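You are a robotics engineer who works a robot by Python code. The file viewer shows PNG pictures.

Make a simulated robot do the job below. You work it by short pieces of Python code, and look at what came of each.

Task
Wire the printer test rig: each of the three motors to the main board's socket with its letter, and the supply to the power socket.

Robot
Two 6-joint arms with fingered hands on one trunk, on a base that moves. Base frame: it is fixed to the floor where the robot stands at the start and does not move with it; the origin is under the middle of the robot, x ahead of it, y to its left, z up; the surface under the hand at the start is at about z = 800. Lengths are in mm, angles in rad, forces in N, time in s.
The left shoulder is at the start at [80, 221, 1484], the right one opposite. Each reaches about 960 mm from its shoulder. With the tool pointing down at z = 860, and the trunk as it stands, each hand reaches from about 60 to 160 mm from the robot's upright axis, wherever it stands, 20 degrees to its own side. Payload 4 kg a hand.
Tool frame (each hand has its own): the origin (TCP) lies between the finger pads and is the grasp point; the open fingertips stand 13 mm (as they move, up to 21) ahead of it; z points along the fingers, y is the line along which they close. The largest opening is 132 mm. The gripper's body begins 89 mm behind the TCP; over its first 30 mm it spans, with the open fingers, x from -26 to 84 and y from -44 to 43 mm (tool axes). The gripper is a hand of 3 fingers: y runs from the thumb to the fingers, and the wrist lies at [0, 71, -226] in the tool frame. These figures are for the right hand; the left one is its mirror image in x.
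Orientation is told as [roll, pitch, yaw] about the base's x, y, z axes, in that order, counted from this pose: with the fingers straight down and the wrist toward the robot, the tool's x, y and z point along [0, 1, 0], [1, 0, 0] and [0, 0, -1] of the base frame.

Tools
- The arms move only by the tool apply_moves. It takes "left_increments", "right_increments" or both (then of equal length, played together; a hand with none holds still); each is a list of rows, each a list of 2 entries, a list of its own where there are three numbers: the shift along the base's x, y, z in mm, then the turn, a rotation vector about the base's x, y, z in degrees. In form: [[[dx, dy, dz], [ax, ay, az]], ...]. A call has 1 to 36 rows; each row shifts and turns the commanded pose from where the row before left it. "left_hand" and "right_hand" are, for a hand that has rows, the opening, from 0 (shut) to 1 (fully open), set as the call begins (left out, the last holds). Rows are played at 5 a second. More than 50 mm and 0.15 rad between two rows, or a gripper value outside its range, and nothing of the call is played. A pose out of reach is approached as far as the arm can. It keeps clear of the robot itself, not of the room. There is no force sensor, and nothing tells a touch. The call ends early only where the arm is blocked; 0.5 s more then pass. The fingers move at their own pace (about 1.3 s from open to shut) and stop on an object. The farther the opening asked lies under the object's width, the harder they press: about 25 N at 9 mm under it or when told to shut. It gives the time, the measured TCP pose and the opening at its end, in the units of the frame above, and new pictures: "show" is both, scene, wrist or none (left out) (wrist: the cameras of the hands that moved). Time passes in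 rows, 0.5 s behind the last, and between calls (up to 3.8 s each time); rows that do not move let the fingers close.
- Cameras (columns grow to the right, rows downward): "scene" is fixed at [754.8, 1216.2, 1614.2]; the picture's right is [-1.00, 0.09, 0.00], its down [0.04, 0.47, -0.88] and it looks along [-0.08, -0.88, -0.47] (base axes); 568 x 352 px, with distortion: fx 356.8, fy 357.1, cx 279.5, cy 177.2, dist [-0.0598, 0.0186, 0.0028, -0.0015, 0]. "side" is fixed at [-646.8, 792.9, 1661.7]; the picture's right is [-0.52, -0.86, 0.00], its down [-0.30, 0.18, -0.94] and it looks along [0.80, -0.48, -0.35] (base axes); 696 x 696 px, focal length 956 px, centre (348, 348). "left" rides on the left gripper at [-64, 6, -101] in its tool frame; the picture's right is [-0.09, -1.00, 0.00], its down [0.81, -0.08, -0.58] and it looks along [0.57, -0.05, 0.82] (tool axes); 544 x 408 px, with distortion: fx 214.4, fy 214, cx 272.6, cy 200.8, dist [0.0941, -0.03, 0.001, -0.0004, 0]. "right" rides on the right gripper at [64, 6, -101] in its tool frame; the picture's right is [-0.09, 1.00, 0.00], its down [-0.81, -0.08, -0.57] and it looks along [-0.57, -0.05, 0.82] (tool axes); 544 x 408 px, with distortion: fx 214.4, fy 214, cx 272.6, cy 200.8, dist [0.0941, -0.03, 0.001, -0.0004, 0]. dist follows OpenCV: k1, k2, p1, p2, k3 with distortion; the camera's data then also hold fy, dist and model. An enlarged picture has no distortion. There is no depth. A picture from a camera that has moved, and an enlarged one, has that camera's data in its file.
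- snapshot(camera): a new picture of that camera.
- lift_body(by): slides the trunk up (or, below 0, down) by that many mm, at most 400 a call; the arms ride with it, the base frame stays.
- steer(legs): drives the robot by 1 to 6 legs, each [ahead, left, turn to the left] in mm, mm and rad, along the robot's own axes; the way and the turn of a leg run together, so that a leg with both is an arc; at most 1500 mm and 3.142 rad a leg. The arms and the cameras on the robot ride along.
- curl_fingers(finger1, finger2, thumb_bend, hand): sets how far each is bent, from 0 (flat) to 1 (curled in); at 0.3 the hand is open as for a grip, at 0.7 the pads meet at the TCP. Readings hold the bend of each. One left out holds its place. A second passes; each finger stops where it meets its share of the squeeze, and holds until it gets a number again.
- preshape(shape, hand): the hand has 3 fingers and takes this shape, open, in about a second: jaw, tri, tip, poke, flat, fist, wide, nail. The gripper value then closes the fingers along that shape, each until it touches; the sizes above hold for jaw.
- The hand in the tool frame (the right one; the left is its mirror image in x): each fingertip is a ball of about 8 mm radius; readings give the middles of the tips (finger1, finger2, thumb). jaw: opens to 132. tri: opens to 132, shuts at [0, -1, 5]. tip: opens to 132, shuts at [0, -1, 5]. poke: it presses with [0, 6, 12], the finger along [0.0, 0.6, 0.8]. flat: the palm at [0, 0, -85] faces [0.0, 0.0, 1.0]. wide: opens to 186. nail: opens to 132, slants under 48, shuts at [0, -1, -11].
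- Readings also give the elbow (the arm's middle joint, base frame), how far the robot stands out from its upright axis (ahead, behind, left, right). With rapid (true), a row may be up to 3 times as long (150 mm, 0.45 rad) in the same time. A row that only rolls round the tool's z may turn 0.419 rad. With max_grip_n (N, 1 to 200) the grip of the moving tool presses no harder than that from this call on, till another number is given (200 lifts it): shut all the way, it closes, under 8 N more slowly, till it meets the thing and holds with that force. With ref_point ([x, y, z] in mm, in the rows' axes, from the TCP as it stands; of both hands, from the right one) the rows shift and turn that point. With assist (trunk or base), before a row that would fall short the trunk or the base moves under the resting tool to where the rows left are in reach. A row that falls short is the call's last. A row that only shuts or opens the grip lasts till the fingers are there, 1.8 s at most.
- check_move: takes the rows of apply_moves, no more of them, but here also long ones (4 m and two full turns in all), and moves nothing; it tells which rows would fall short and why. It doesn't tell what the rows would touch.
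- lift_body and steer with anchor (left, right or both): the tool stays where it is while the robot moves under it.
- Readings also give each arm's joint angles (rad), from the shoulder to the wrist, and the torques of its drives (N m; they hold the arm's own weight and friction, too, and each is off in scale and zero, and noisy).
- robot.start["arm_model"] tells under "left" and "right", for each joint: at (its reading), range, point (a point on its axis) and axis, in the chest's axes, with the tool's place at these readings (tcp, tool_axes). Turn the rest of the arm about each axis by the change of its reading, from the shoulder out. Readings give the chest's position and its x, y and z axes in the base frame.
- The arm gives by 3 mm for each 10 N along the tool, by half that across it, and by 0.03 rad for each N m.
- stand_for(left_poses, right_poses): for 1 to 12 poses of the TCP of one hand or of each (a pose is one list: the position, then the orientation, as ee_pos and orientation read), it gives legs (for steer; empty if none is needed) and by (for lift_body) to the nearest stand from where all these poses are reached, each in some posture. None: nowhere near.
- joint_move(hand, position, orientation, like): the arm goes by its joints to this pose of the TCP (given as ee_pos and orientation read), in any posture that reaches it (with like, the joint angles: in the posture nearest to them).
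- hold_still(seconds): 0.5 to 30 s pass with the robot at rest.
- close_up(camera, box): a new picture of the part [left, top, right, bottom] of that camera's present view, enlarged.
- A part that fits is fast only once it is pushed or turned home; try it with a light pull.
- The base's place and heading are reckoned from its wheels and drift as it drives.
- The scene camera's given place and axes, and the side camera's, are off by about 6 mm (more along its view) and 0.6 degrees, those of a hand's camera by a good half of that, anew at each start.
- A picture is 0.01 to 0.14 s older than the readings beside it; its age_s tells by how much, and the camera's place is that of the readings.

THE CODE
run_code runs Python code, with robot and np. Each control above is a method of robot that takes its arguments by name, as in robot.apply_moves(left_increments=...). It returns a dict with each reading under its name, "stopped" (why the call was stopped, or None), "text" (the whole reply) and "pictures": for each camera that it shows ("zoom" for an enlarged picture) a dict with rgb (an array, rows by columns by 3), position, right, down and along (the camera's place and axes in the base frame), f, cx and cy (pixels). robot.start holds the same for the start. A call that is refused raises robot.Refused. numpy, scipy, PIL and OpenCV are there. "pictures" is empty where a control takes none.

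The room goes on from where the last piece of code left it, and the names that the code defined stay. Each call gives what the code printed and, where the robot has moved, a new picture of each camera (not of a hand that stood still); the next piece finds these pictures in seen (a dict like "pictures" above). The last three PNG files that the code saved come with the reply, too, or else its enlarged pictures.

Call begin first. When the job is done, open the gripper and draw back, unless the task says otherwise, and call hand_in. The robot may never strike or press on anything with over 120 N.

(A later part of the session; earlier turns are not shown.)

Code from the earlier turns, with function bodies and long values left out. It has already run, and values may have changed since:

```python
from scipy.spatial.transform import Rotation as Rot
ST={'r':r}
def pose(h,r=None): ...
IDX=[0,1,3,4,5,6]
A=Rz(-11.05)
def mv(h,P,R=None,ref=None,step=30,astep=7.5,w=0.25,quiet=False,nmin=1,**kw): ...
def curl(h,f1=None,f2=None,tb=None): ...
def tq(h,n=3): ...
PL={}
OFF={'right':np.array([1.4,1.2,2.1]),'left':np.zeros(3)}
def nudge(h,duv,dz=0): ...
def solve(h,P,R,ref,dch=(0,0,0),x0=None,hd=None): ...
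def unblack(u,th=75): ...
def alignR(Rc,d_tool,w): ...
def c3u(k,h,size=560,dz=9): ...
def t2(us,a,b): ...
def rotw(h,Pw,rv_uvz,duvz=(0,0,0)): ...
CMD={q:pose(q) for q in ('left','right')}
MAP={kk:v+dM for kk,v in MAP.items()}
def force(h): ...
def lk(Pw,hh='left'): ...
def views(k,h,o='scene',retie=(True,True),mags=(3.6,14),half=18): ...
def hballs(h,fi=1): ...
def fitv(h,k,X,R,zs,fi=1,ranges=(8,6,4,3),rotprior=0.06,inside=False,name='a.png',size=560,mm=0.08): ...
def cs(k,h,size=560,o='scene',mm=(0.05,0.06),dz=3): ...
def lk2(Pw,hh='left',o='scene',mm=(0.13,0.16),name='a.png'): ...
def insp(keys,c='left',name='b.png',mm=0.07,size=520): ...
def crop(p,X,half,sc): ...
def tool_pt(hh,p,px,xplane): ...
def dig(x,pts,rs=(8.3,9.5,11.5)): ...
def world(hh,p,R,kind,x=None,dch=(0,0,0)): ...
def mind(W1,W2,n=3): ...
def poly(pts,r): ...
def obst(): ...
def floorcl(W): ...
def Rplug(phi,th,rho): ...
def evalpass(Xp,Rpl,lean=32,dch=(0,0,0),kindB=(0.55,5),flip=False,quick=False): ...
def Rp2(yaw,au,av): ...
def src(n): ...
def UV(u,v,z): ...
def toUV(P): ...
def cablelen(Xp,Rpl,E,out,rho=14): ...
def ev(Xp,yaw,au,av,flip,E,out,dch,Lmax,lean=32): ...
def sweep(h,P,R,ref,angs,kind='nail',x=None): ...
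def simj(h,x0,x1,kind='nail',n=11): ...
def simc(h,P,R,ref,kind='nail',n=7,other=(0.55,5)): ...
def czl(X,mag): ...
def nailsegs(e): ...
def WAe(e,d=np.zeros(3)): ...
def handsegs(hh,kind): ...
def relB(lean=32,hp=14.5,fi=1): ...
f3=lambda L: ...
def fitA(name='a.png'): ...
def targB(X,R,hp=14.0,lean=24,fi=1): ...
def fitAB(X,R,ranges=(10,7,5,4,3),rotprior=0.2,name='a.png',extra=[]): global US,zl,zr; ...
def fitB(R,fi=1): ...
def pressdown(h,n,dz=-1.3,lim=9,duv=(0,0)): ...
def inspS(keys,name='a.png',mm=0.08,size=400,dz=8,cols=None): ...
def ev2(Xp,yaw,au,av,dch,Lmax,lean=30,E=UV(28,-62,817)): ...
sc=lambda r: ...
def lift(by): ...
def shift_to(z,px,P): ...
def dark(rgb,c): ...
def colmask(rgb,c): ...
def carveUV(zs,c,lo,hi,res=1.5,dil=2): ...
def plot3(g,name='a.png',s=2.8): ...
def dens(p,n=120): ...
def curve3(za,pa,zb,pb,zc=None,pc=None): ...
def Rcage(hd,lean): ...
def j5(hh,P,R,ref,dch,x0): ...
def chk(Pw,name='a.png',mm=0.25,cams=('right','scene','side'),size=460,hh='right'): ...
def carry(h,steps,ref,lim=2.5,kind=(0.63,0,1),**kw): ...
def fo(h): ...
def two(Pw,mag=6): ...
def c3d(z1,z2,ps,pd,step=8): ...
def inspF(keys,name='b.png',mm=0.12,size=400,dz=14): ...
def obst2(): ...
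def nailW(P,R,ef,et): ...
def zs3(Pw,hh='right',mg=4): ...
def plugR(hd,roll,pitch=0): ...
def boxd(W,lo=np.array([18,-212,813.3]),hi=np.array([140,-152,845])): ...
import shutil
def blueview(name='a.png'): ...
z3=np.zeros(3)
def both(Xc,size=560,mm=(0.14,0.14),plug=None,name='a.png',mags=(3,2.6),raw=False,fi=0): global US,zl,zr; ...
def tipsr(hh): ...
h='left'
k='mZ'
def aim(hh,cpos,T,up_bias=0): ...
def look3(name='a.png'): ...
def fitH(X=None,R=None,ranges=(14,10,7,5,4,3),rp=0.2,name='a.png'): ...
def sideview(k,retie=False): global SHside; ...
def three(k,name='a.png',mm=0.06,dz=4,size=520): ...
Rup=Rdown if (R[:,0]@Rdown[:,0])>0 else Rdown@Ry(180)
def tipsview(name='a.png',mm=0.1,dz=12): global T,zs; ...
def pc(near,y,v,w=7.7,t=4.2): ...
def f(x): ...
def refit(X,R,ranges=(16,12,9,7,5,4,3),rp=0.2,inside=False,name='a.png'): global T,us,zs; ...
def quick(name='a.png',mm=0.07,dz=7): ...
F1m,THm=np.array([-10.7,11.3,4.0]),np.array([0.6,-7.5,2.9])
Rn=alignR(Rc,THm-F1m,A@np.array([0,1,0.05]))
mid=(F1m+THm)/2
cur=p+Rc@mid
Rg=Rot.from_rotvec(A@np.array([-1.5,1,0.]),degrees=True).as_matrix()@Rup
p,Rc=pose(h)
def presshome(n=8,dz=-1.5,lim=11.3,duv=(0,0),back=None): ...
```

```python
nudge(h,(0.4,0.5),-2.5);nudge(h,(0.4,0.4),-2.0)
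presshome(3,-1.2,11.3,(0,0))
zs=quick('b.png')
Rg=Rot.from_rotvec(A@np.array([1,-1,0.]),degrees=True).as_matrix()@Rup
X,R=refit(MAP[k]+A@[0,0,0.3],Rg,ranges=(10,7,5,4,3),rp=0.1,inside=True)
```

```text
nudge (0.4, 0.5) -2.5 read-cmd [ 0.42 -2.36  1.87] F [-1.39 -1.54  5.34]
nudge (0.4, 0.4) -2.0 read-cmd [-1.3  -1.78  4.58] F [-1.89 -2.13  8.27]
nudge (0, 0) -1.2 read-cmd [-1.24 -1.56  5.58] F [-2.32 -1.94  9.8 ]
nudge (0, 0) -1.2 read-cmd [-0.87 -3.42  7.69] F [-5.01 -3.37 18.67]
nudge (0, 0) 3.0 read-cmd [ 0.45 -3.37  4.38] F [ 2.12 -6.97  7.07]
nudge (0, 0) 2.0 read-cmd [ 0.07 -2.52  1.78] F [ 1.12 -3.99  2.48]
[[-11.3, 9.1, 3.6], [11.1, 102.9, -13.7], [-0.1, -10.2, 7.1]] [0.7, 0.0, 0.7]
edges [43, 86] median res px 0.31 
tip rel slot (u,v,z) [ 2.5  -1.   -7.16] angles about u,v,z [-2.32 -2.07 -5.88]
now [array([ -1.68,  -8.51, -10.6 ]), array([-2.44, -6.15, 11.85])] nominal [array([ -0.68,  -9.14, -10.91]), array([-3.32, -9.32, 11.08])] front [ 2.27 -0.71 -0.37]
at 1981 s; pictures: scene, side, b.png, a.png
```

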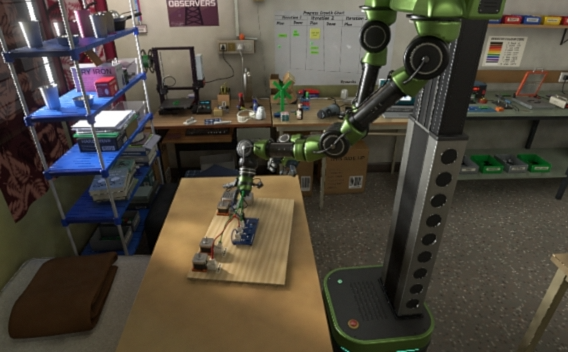

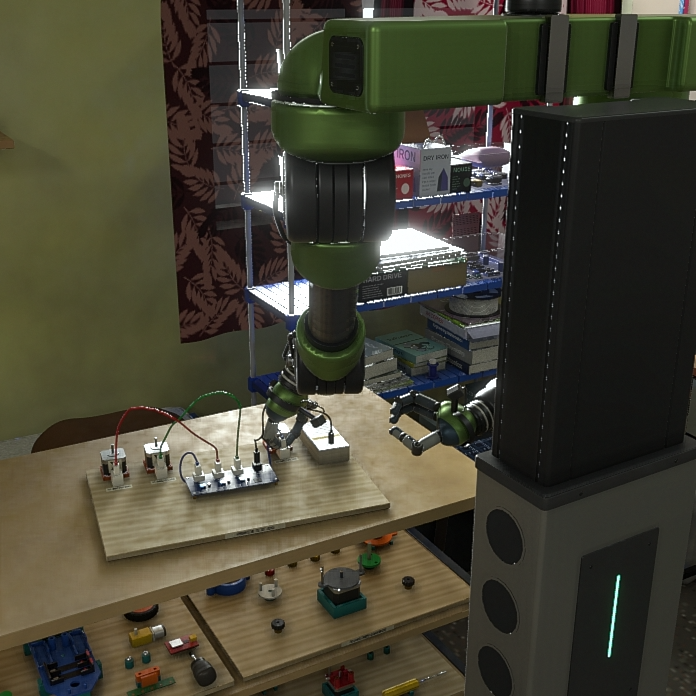

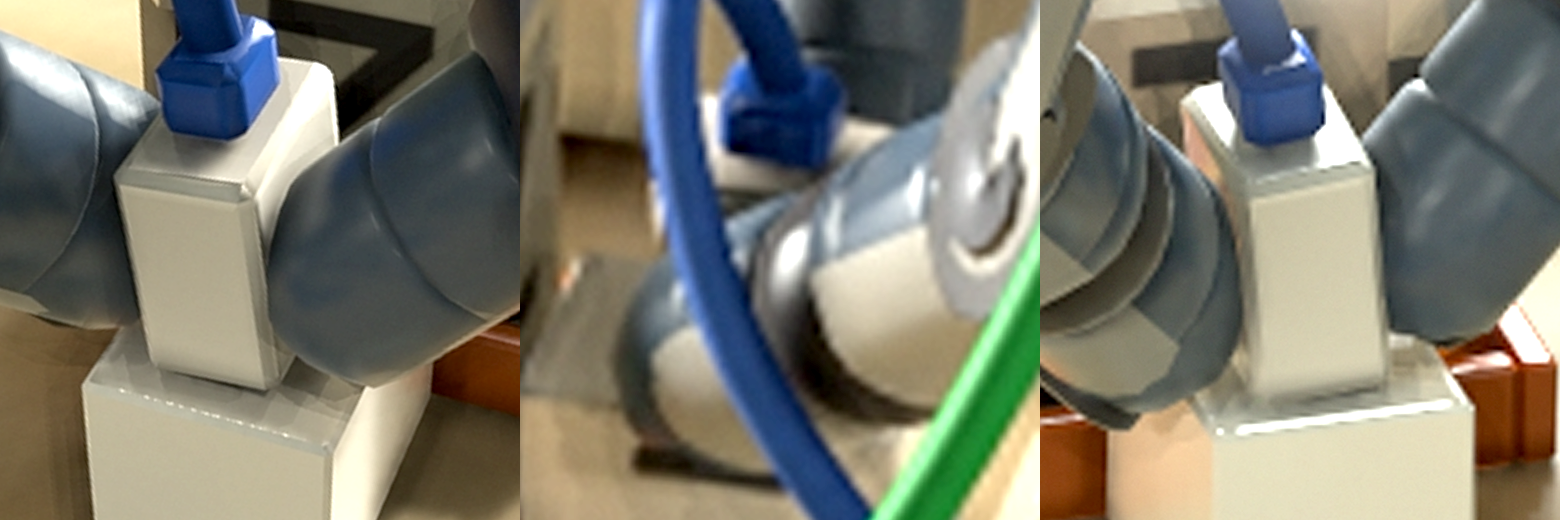

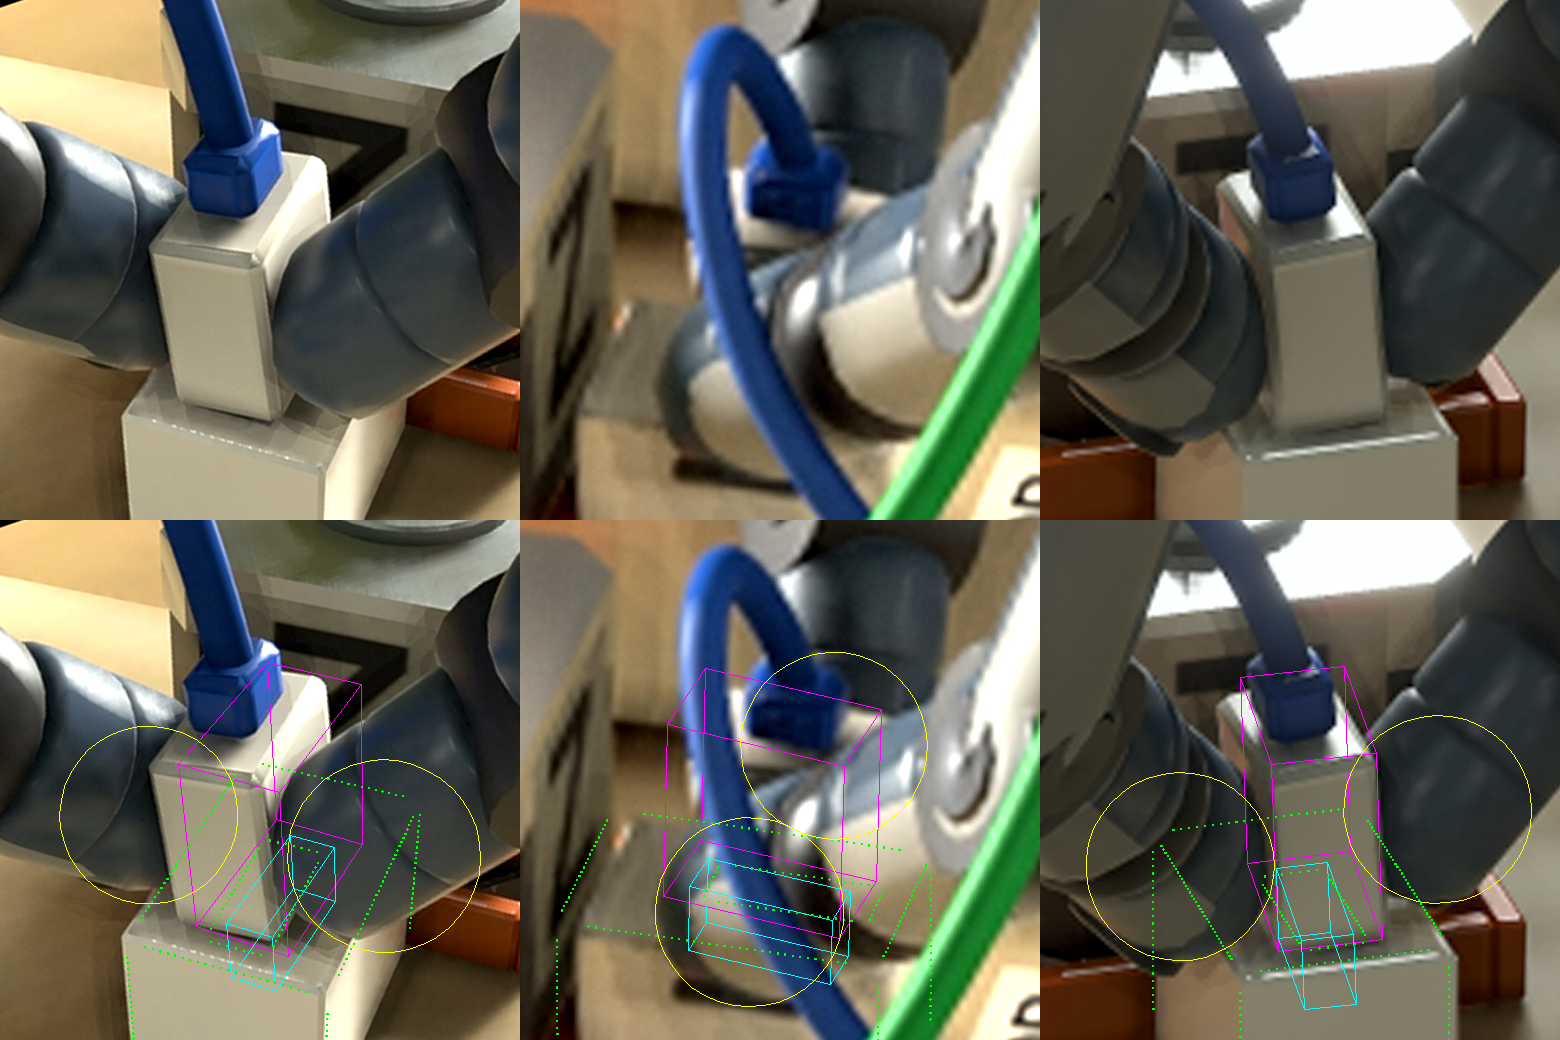

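```python
nudge(h,(-0.4,-1.3),0);nudge(h,(-0.3,-1.0),0.3)
zs=quick('b.png')
curl('left',0.635,0.0,0.66);ST['r']=robot.hold_still(seconds=0.5)
nudge(h,(-1,0),3)
zs=quick()
```

```text
nudge (-0.4, -1.3) 0 read-cmd [ 0.39 -1.33  1.88] F [ 1.41 -3.17  2.33]
nudge (-0.3, -1.0) 0.3 read-cmd [ 0.72 -0.44  1.59] F [ 2.49 -2.33  1.68]
[[-11.3, 9.1, 3.6], [11.1, 102.9, -13.7], [-0.1, -10.2, 7.1]] [0.7, 0.0, 0.7]
left tips [[-11.6, 20.5, 5.0], [11.1, 102.9, -13.7], [-0.4, -15.9, 4.3]] [0.63, 0.0, 0.66]
nudge (-1, 0) 3 read-cmd [ 0.05 -0.27 -0.04] F [ 0.35  0.3  -1.06]
[[-11.6, 20.5, 5.0], [11.1, 102.9, -13.7], [-0.4, -15.9, 4.3]] [0.63, 0.0, 0.66]
at 1984 s; pictures: scene, left, side, b.png, a.png
```

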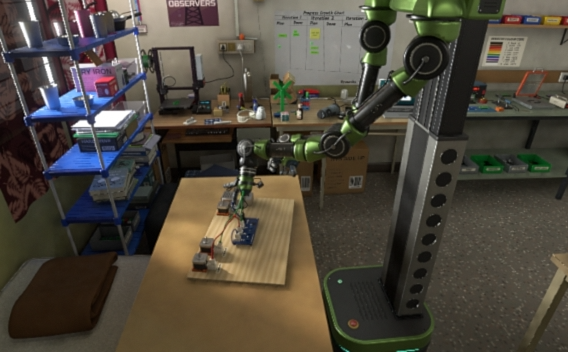

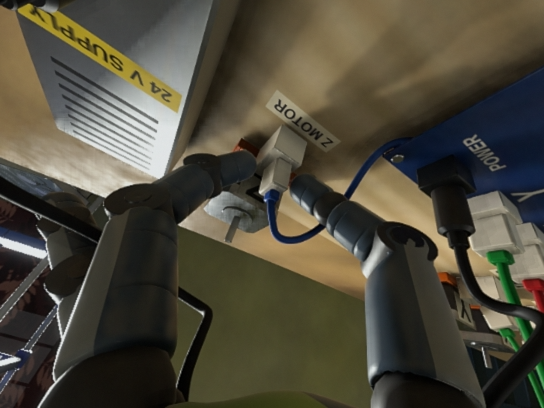

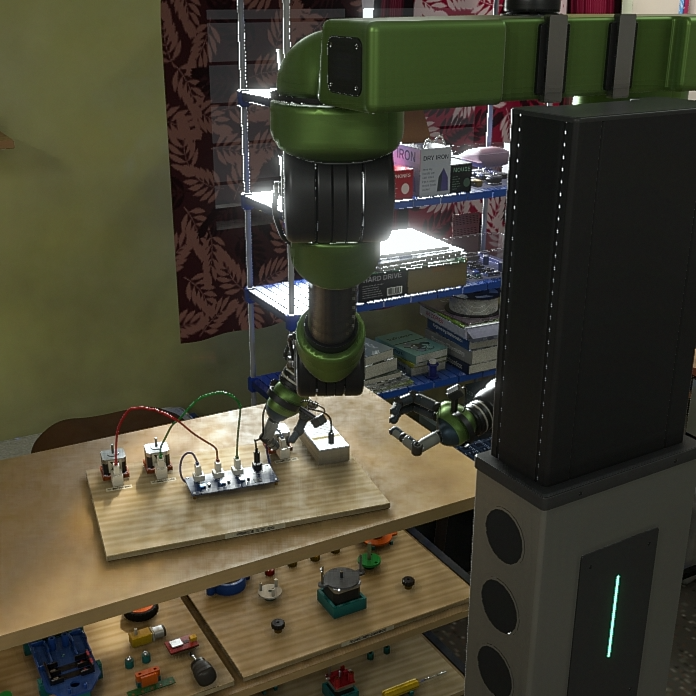

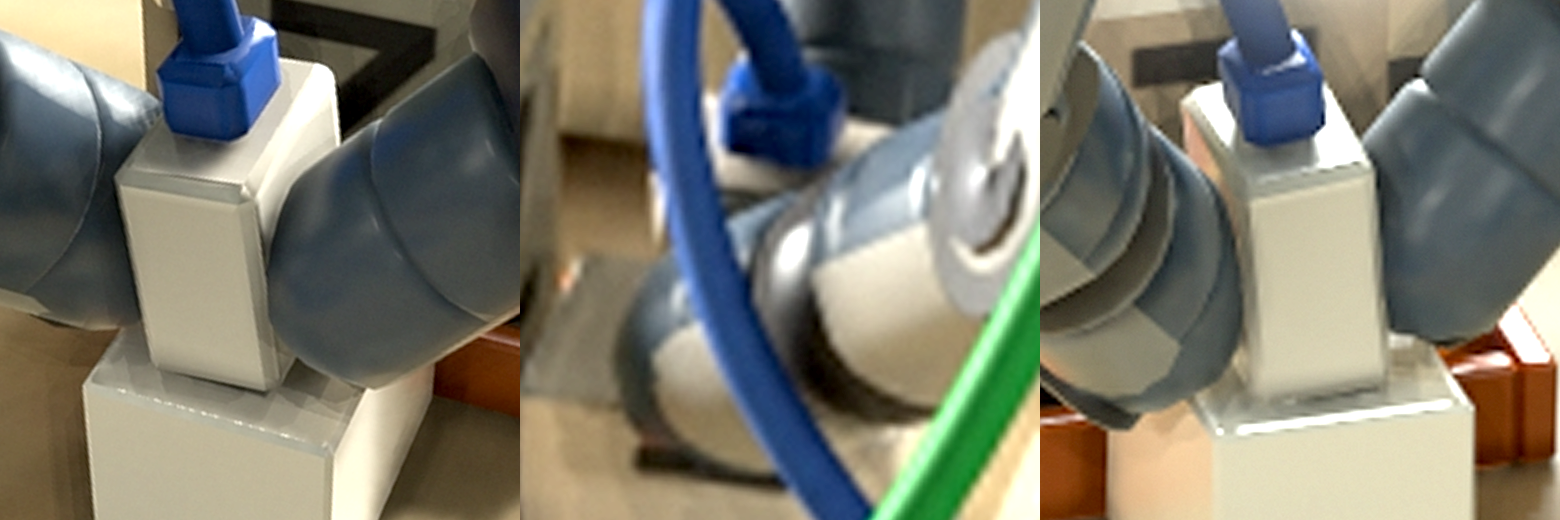

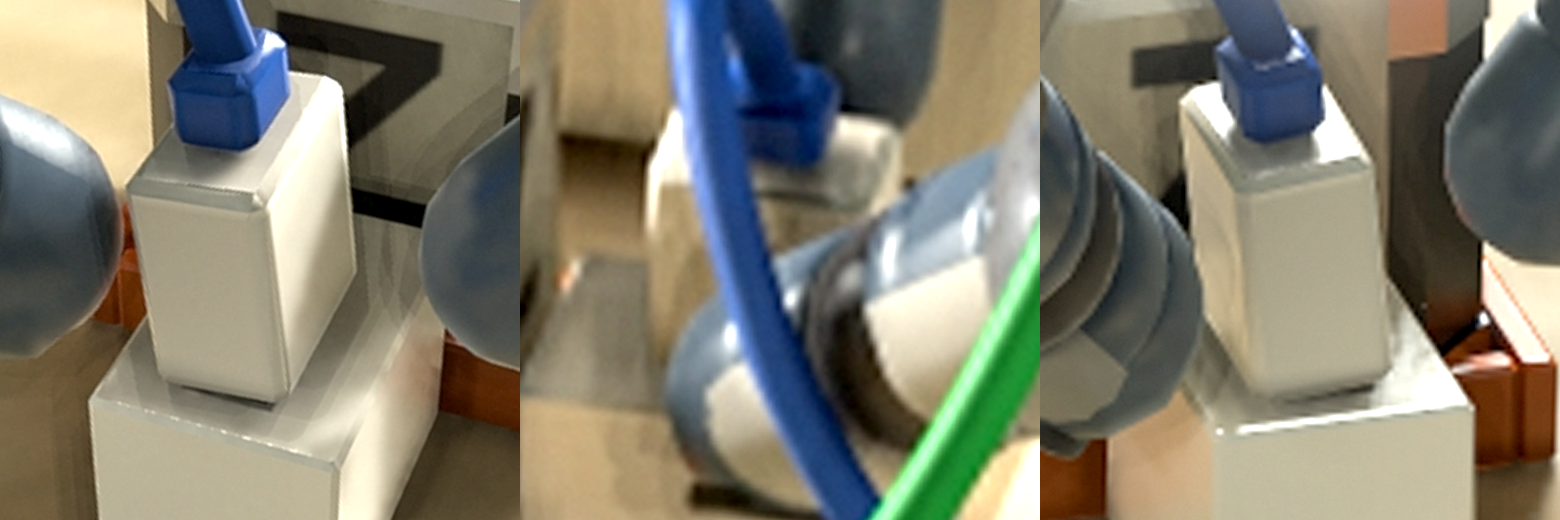

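```python
p,Rc=CMD[h]
mv(h,MAP[k]+A@[0.0,0.8,14.6]-OFF[h],Rc,ref=mid,step=2,w=0,quiet=True)
curl('left',0.672,None,0.68);ST['r']=robot.hold_still(seconds=0.5)
p,Rc=pose(h);print([A.T@(p+OFF[h]+Rc@t-MAP[k]) for t in (F1m,THm)])
tipsview(mm=0.085)
```

```text
left tips [[-11.9, 12.7, 4.5], [11.1, 102.9, -13.7], [0.1, -12.1, 3.1]] [0.67, 0.0, 0.68]
[array([-1.29, -8.95, 13.21]), array([-1.31, 12.98, 14.28])]
tips rel slot [array([ -1.39, -10.77,  12.62]), array([-3.67, 16.72, 12.9 ])] [0.67, 0.0, 0.68]
at 1986 s; pictures: scene, left, side, a.png
```

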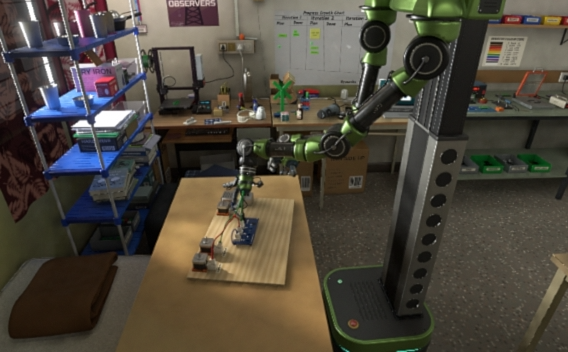

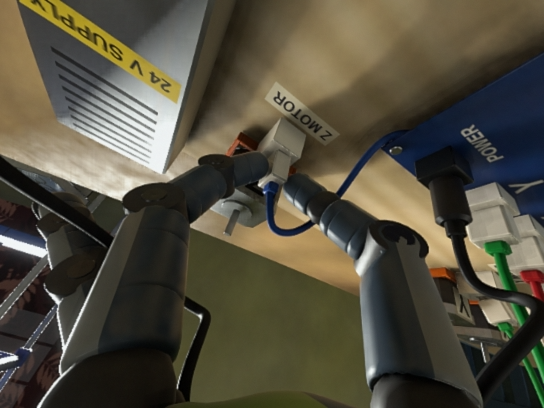

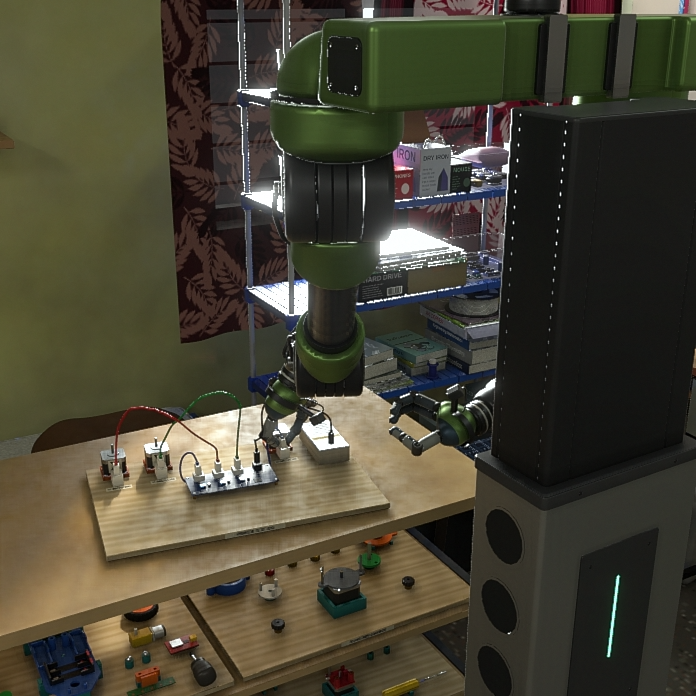

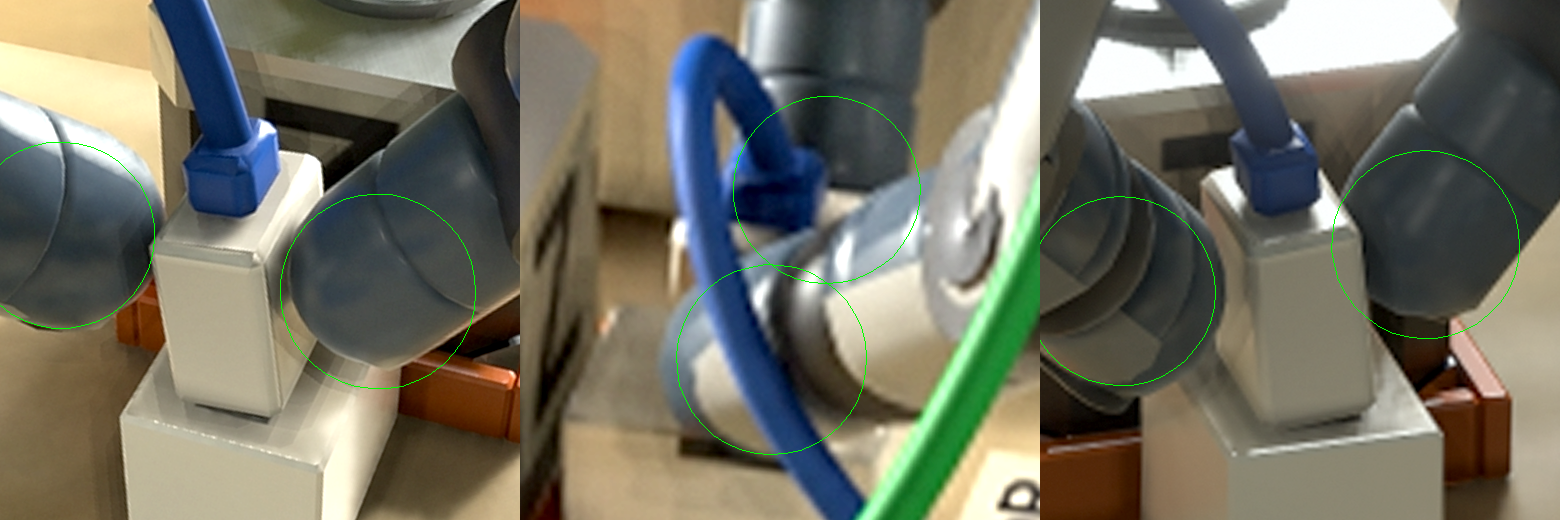

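```python
nudge(h,(0.5,-1.0),0.3)
PL['t0']=tq(h,2)
curl('left',0.745,None,0.716);print(force(h))
pressdown(h,6,dz=-1.3,lim=7.5,duv=(0,-0.1))
zs=quick('b.png')
nudge(h,(0,0),2.5);nudge(h,(0,0),1.5)
zs=quick()
```

```text
nudge (0.5, -1.0) 0.3 read-cmd [-1.72  1.74 -1.14] F [-0.34  0.64 -0.34]
left tips [[-11.0, 11.5, 3.7], [11.1, 102.9, -13.7], [-0.1, -7.0, 4.0]] [0.69, 0.0, 0.71]
[-2.08  0.44 -1.8 ]
nudge (0, -0.1) -1.3 read-cmd [ 0.41 -0.19  0.36] F [-3.24  0.12 -0.38]
nudge (0, -0.1) -1.3 read-cmd [ 0.41 -0.09  1.26] F [-2.35  1.47  0.92]
nudge (0, -0.1) -1.3 read-cmd [ 1.59 -2.3   2.49] F [-0.12 -1.16  2.94]
nudge (0, -0.1) -1.3 read-cmd [ 1.3  -0.73  3.39] F [-0.57 -0.4   3.91]
nudge (0, -0.1) -1.3 read-cmd [ 0.81 -0.21  4.19] F [-1.55  0.64  4.98]
nudge (0, -0.1) -1.3 read-cmd [-0.19 -0.72  5.  ] F [-1.99  0.7   8.13]
[[-11.4, 9.9, 3.5], [11.1, 102.9, -13.7], [0.1, -8.0, 3.1]] [0.7, 0.0, 0.72]
nudge (0, 0) 2.5 read-cmd [-0.21 -0.62  2.69] F [-0.08  0.44  3.01]
nudge (0, 0) 1.5 read-cmd [-0.63 -0.61  1.26] F [-0.5  -0.12  3.26]
[[-11.4, 9.9, 3.5], [11.1, 102.9, -13.7], [0.1, -8.0, 3.1]] [0.69, 0.0, 0.72]
at 1995 s; pictures: scene, left, side, b.png, a.png
```

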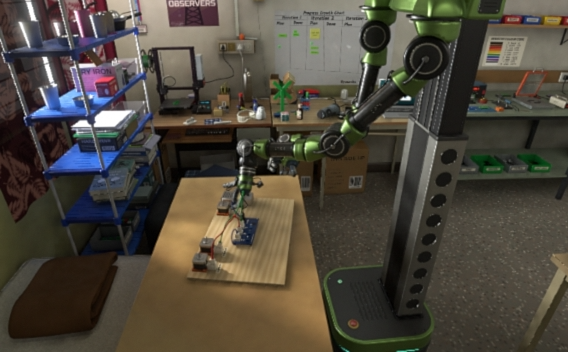

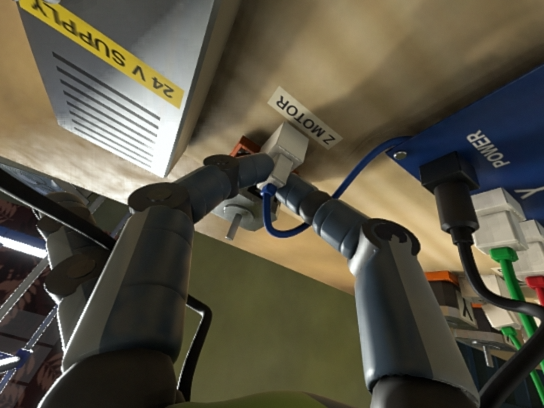

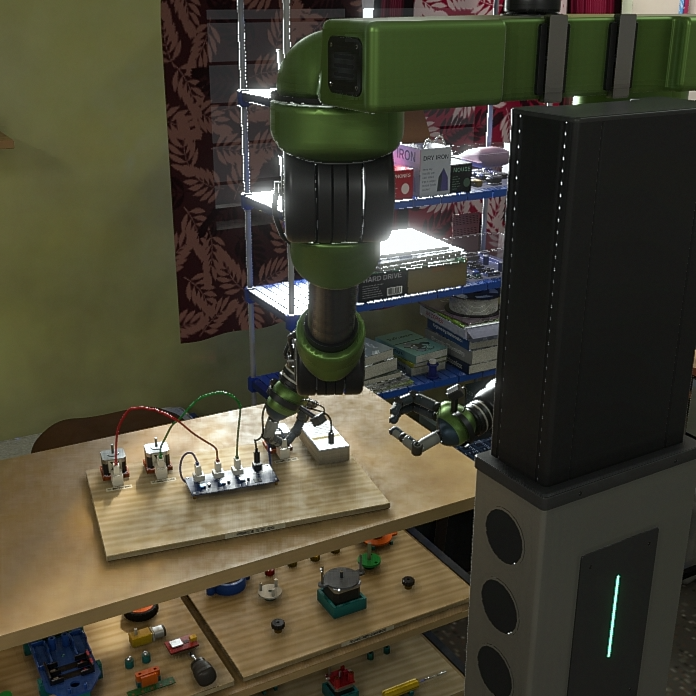

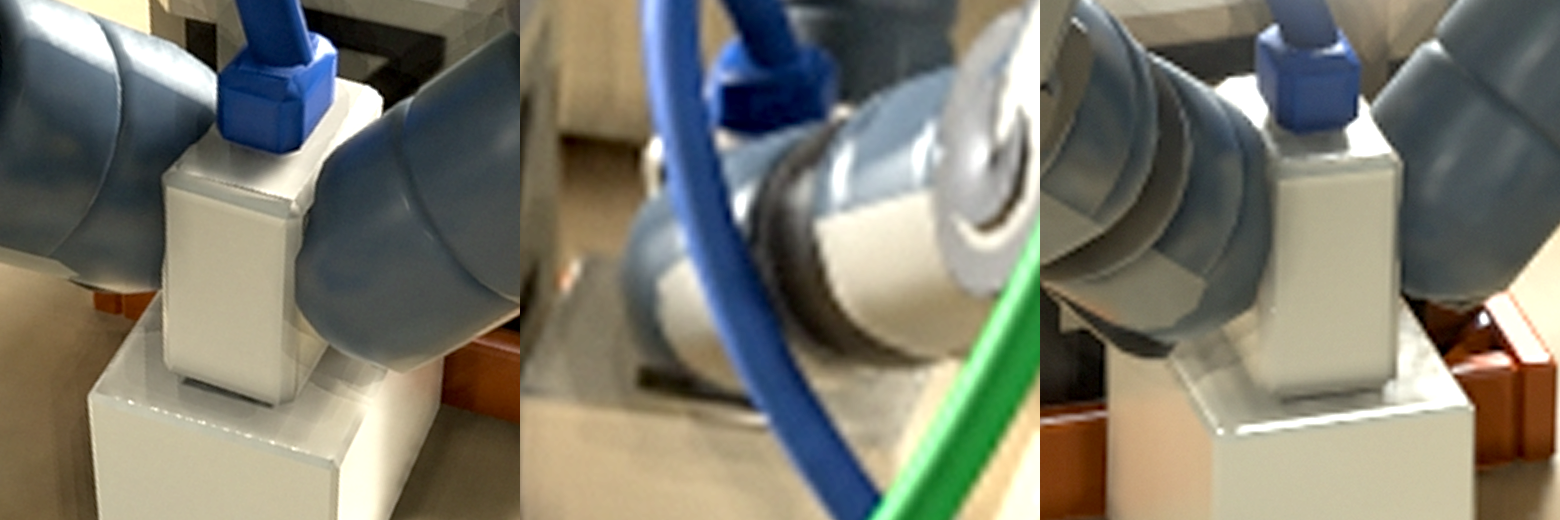

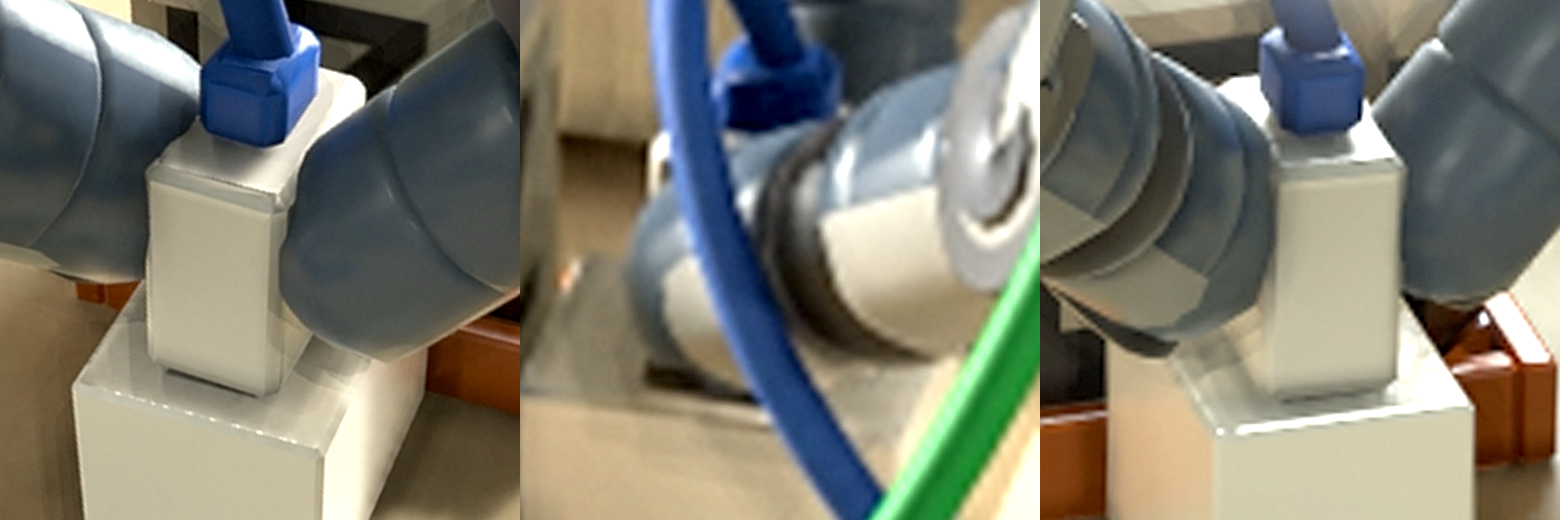

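```python
nudge(h,(-0.2,-0.2),-3.0);nudge(h,(-0.1,-0.1),-1.3)
pressdown(h,3,dz=-0.9,lim=10.0,duv=(0,-0.1))
nudge(h,(0,0),3.5);nudge(h,(0,0),2.5)
print(ST['r']['left_fingertips'])
curl('left',0.635,0.0,0.66);ST['r']=robot.hold_still(seconds=0.5)
zs=quick()
```

```text
nudge (-0.2, -0.2) -3.0 read-cmd [-0.39 -0.59  3.99] F [-1.38  0.99  6.94]
nudge (-0.1, -0.1) -1.3 read-cmd [-0.21 -0.38  4.99] F [-2.05  0.47  9.69]
nudge (0, -0.1) -0.9 read-cmd [1.38 0.45 4.29] F [-2.04  1.89 11.31]
nudge (0, 0) 3.5 read-cmd [ 1.71 -1.23  2.49] F [ 0.99 -1.49  5.76]
nudge (0, 0) 2.5 read-cmd [ 0.76  0.   -0.01] F [ 2.32 -1.48 -0.82]
[[-12.1, 9.2, 3.0], [11.1, 102.9, -13.7], [-1.2, -9.0, 3.2]]
left tips [[-11.4, 20.5, 4.7], [11.1, 102.9, -13.7], [0.3, -15.8, 4.3]] [0.63, 0.0, 0.65]
[[-11.4, 20.5, 4.7], [11.1, 102.9, -13.7], [0.3, -15.8, 4.3]] [0.63, 0.0, 0.65]
at 2000 s; pictures: scene, left, side, a.png
```

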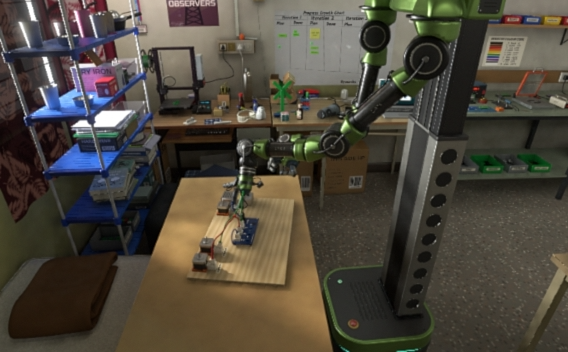

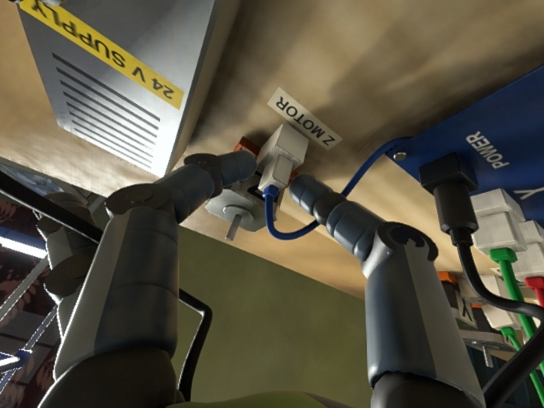

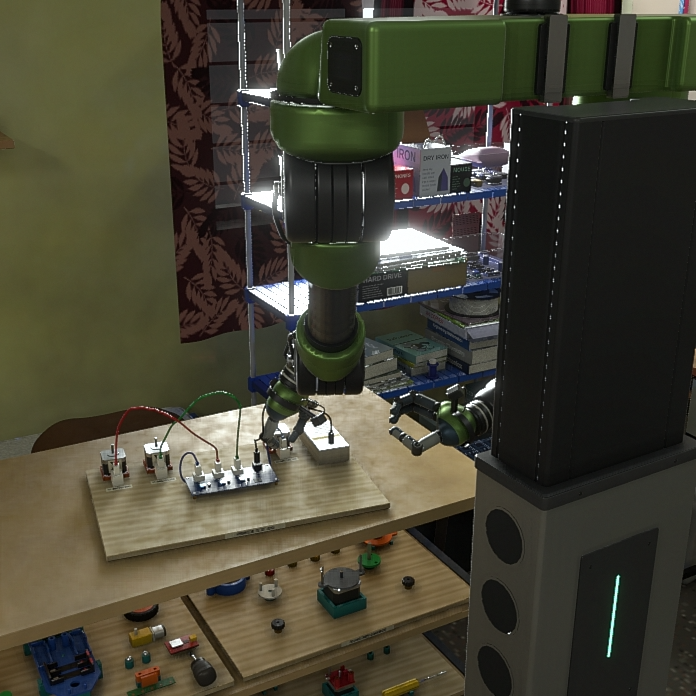

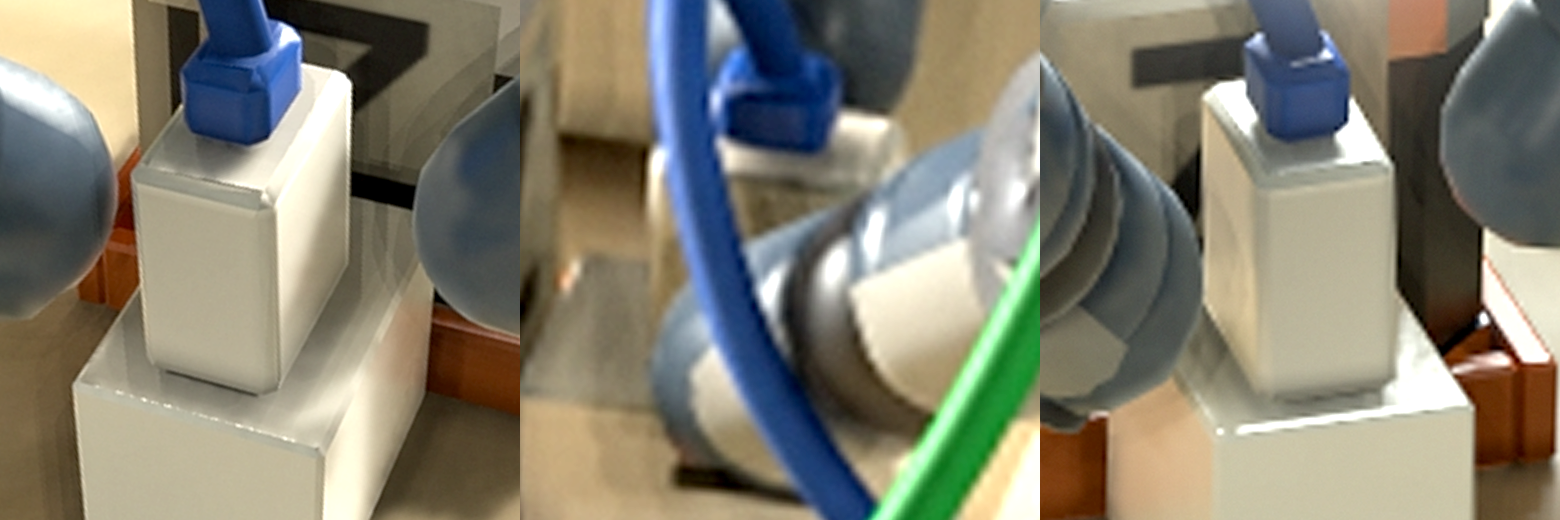

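```python
O=obst2();O['sup']=[(UV(29.5,v,z),UV(135,v,z),8) for v in (-165,-187,-209) for z in (837,)]+[(UV(29.5,-165,821),UV(135,-165,821),8),(UV(29.5,-165,837),UV(29.5,-209,837),8)]
O['mZplug']=[(MAP['mZ']+A@[a,0,2],MAP['mZ']+A@[a,0,16],4.5) for a in (-4,4)]
O2={n:v for n,v in O.items() if n not in('black','mZ')}
p,Rc=CMD[h];x=np.array(ST['r']['left_joint angles'])[IDX]
OUT=[A@np.array(d,float) for d in ((-8,0,2),(-18,-1,5),(-35,-6,8),(-55,-10,10),(-80,-10,12),(-110,-6,16),(-150,0,22))]
for d in OUT:
    x=solve(h,p+d,Rc,z3,x0=x);W=world(h,p+d+OFF[h],Rc,(0,8,0),x);print((A.T@d).round(),x.round(2),f3(mind(W,O2,2)),'f2',toUV(W['f2'][0][0]).round())
for d in OUT[:3]: mv(h,p+d,Rc,ref=z3,step=4,quiet=True)
PO=(p.copy(),Rc.copy())
look3();z1,z2=two(UV(50,-100,870),7);shutil.copy('a.png','b.png');look3();zs=three(k,'b.png',mm=0.12,dz=12)
```

```text
[-8.  0.  2.] [-0.48  0.55  0.89 -0.57 -1.58 -0.58] [(5.9, 'f1', 'mZplug'), (5.9, 'th', 'barrel')] f2 [ 127. -187.  889.]
[-18.  -1.   5.] [-0.49  0.51  0.96 -0.57 -1.61 -0.6 ] [(6.8, 'th', 'barrel'), (10.0, 'f1', 'mZplug')] f2 [ 117. -188.  892.]
[-35.  -6.   8.] [-0.51  0.46  1.06 -0.57 -1.66 -0.61] [(18.7, 'th', 'barrel'), (22.0, 'f1', 'sup')] f2 [ 100. -193.  895.]
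[-55. -10.  10.] [-0.53  0.4   1.16 -0.57 -1.7  -0.61] [(19.3, 'f1', 'sup'), (20.4, 'f2', 'supbarrel')] f2 [  80. -197.  897.]
[-80. -10.  12.] [-0.54  0.32  1.28 -0.57 -1.75 -0.62] [(5.2, 'f2', 'supbarrel'), (27.8, 'f1', 'sup')] f2 [  55. -197.  899.]
[-110.   -6.   16.] [-0.56  0.24  1.41 -0.57 -1.79 -0.63] [(5.7, 'f2', 'supbarrel'), (50.0, 'f2', 'sup')] f2 [  25. -193.  903.]
[-150.    0.   22.] [-0.58  0.13  1.57 -0.58 -1.85 -0.64] [(43.0, 'f2', 'supbarrel'), (68.5, 'f2', 'sup')] f2 [ -15. -187.  909.]
at 2004 s; pictures: scene, left, side, a.png, b.png
```

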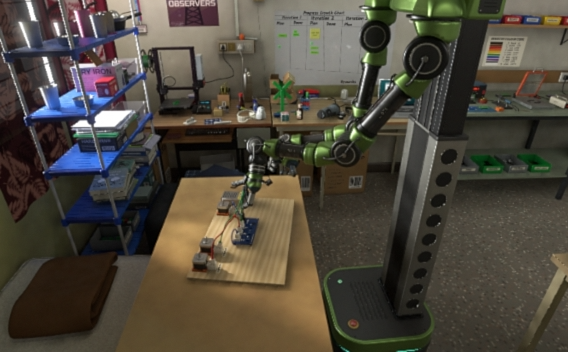

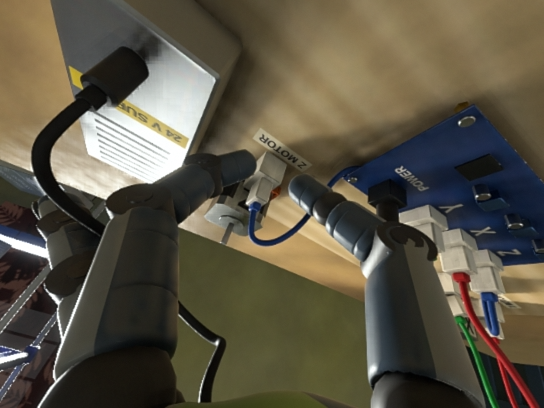

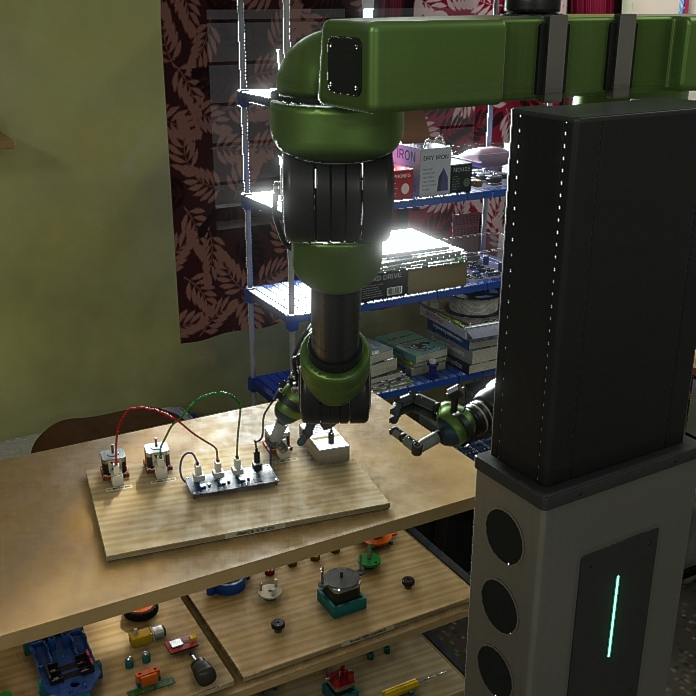

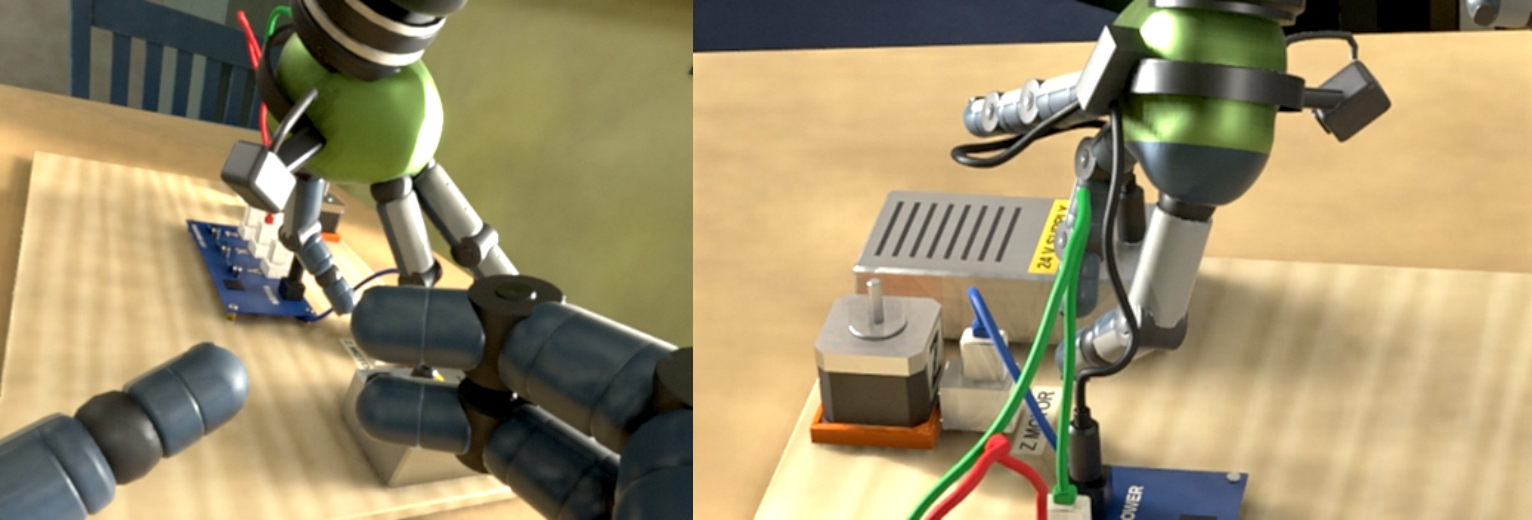

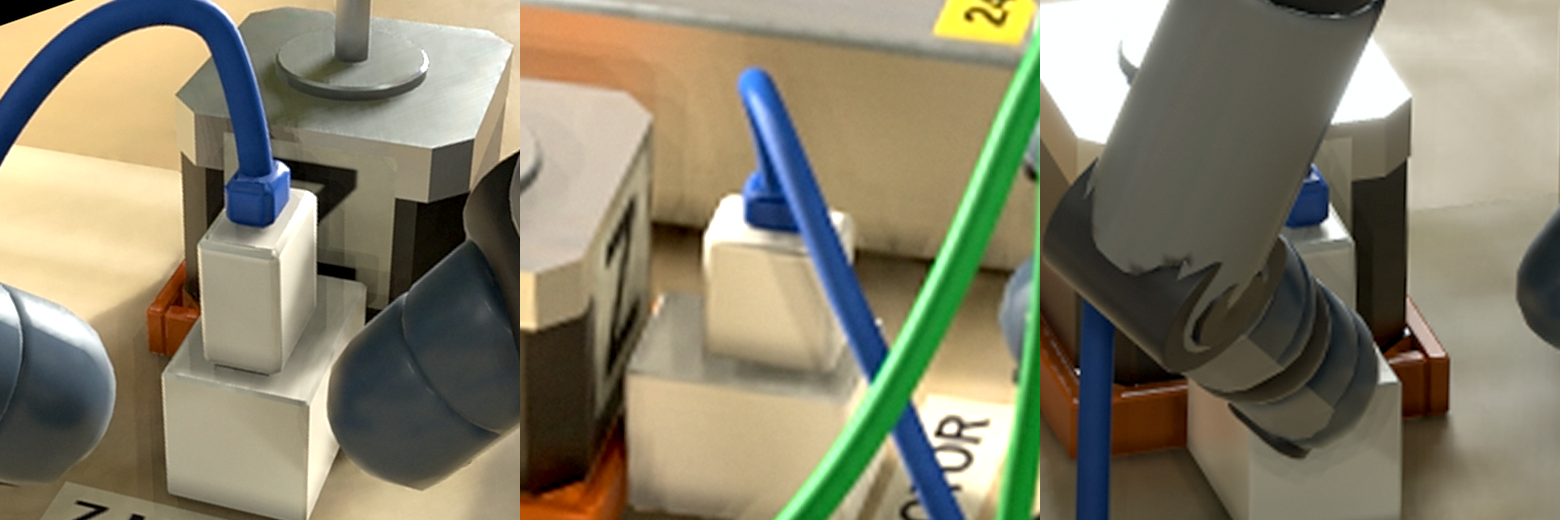

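```python
p,Rc=PO;Pm=p+Rc@mid;x=np.array(ST['r']['left_joint angles'])[IDX]
OUT=[(Pm+A@np.array(d,float),Rot.from_rotvec(A@np.array(r,float),degrees=True).as_matrix()@Rc) for d,r in (((-45,-8,18),(-4,-3,0)),((-58,-8,26),(-8,-6,0)),((-80,-6,28),(-10,-8,0)),((-110,-2,28),(-12,-8,0)),((-150,4,30),(-14,-8,0)),((-190,10,40),(-14,-8,0)))]
for P,R in OUT:
    x=solve(h,P,R,mid,x0=x);W=world(h,P-R@mid+OFF[h],R,(0,8,0),x);print(x.round(2),f3(mind(W,O2,2)),'f2',toUV(W['f2'][0][0]).round(),f3(mind(W,world('right',*CMD['right'],'nail',np.array(ST['r']['right_joint angles'])[IDX]),1)))
for P,R in OUT[:3]: mv(h,P,R,ref=mid,step=5,astep=2.5,quiet=True)
look3()
```

```text
[-0.5   0.37  1.22 -0.52 -1.66 -0.62] [(26.3, 'th', 'barrel'), (26.4, 'f1', 'sup')] f2 [  88. -191.  913.] [(96.3, 'cam', 'th')]
[-0.48  0.29  1.36 -0.47 -1.64 -0.62] [(32.9, 'f1', 'sup'), (33.3, 'th', 'barrel')] f2 [  72. -188.  929.] [(99.1, 'cam', 'th')]
[-0.48  0.2   1.48 -0.45 -1.63 -0.61] [(31.6, 'f2', 'supbarrel'), (41.7, 'f1', 'sup')] f2 [  48. -183.  935.] [(103.3, 'cam', 'th')]
[-0.47  0.11  1.59 -0.41 -1.64 -0.63] [(38.7, 'f2', 'supbarrel'), (61.9, 'f1', 'sup')] f2 [  17. -177.  938.] [(111.5, 'f2', 'f2')]
[-0.47 -0.    1.73 -0.38 -1.65 -0.63] [(68.2, 'f2', 'supbarrel'), (96.7, 'th', 'barrel')] f2 [ -23. -169.  942.] [(96.7, 'f2', 'f1')]
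[-0.48 -0.11  1.87 -0.38 -1.69 -0.63] [(107.1, 'f2', 'supbarrel'), (131.1, 'f2', 'sup')] f2 [ -63. -163.  952.] [(91.2, 'f2', 'f1')]
at 2008 s; pictures: scene, left, side, a.png, b.png
```

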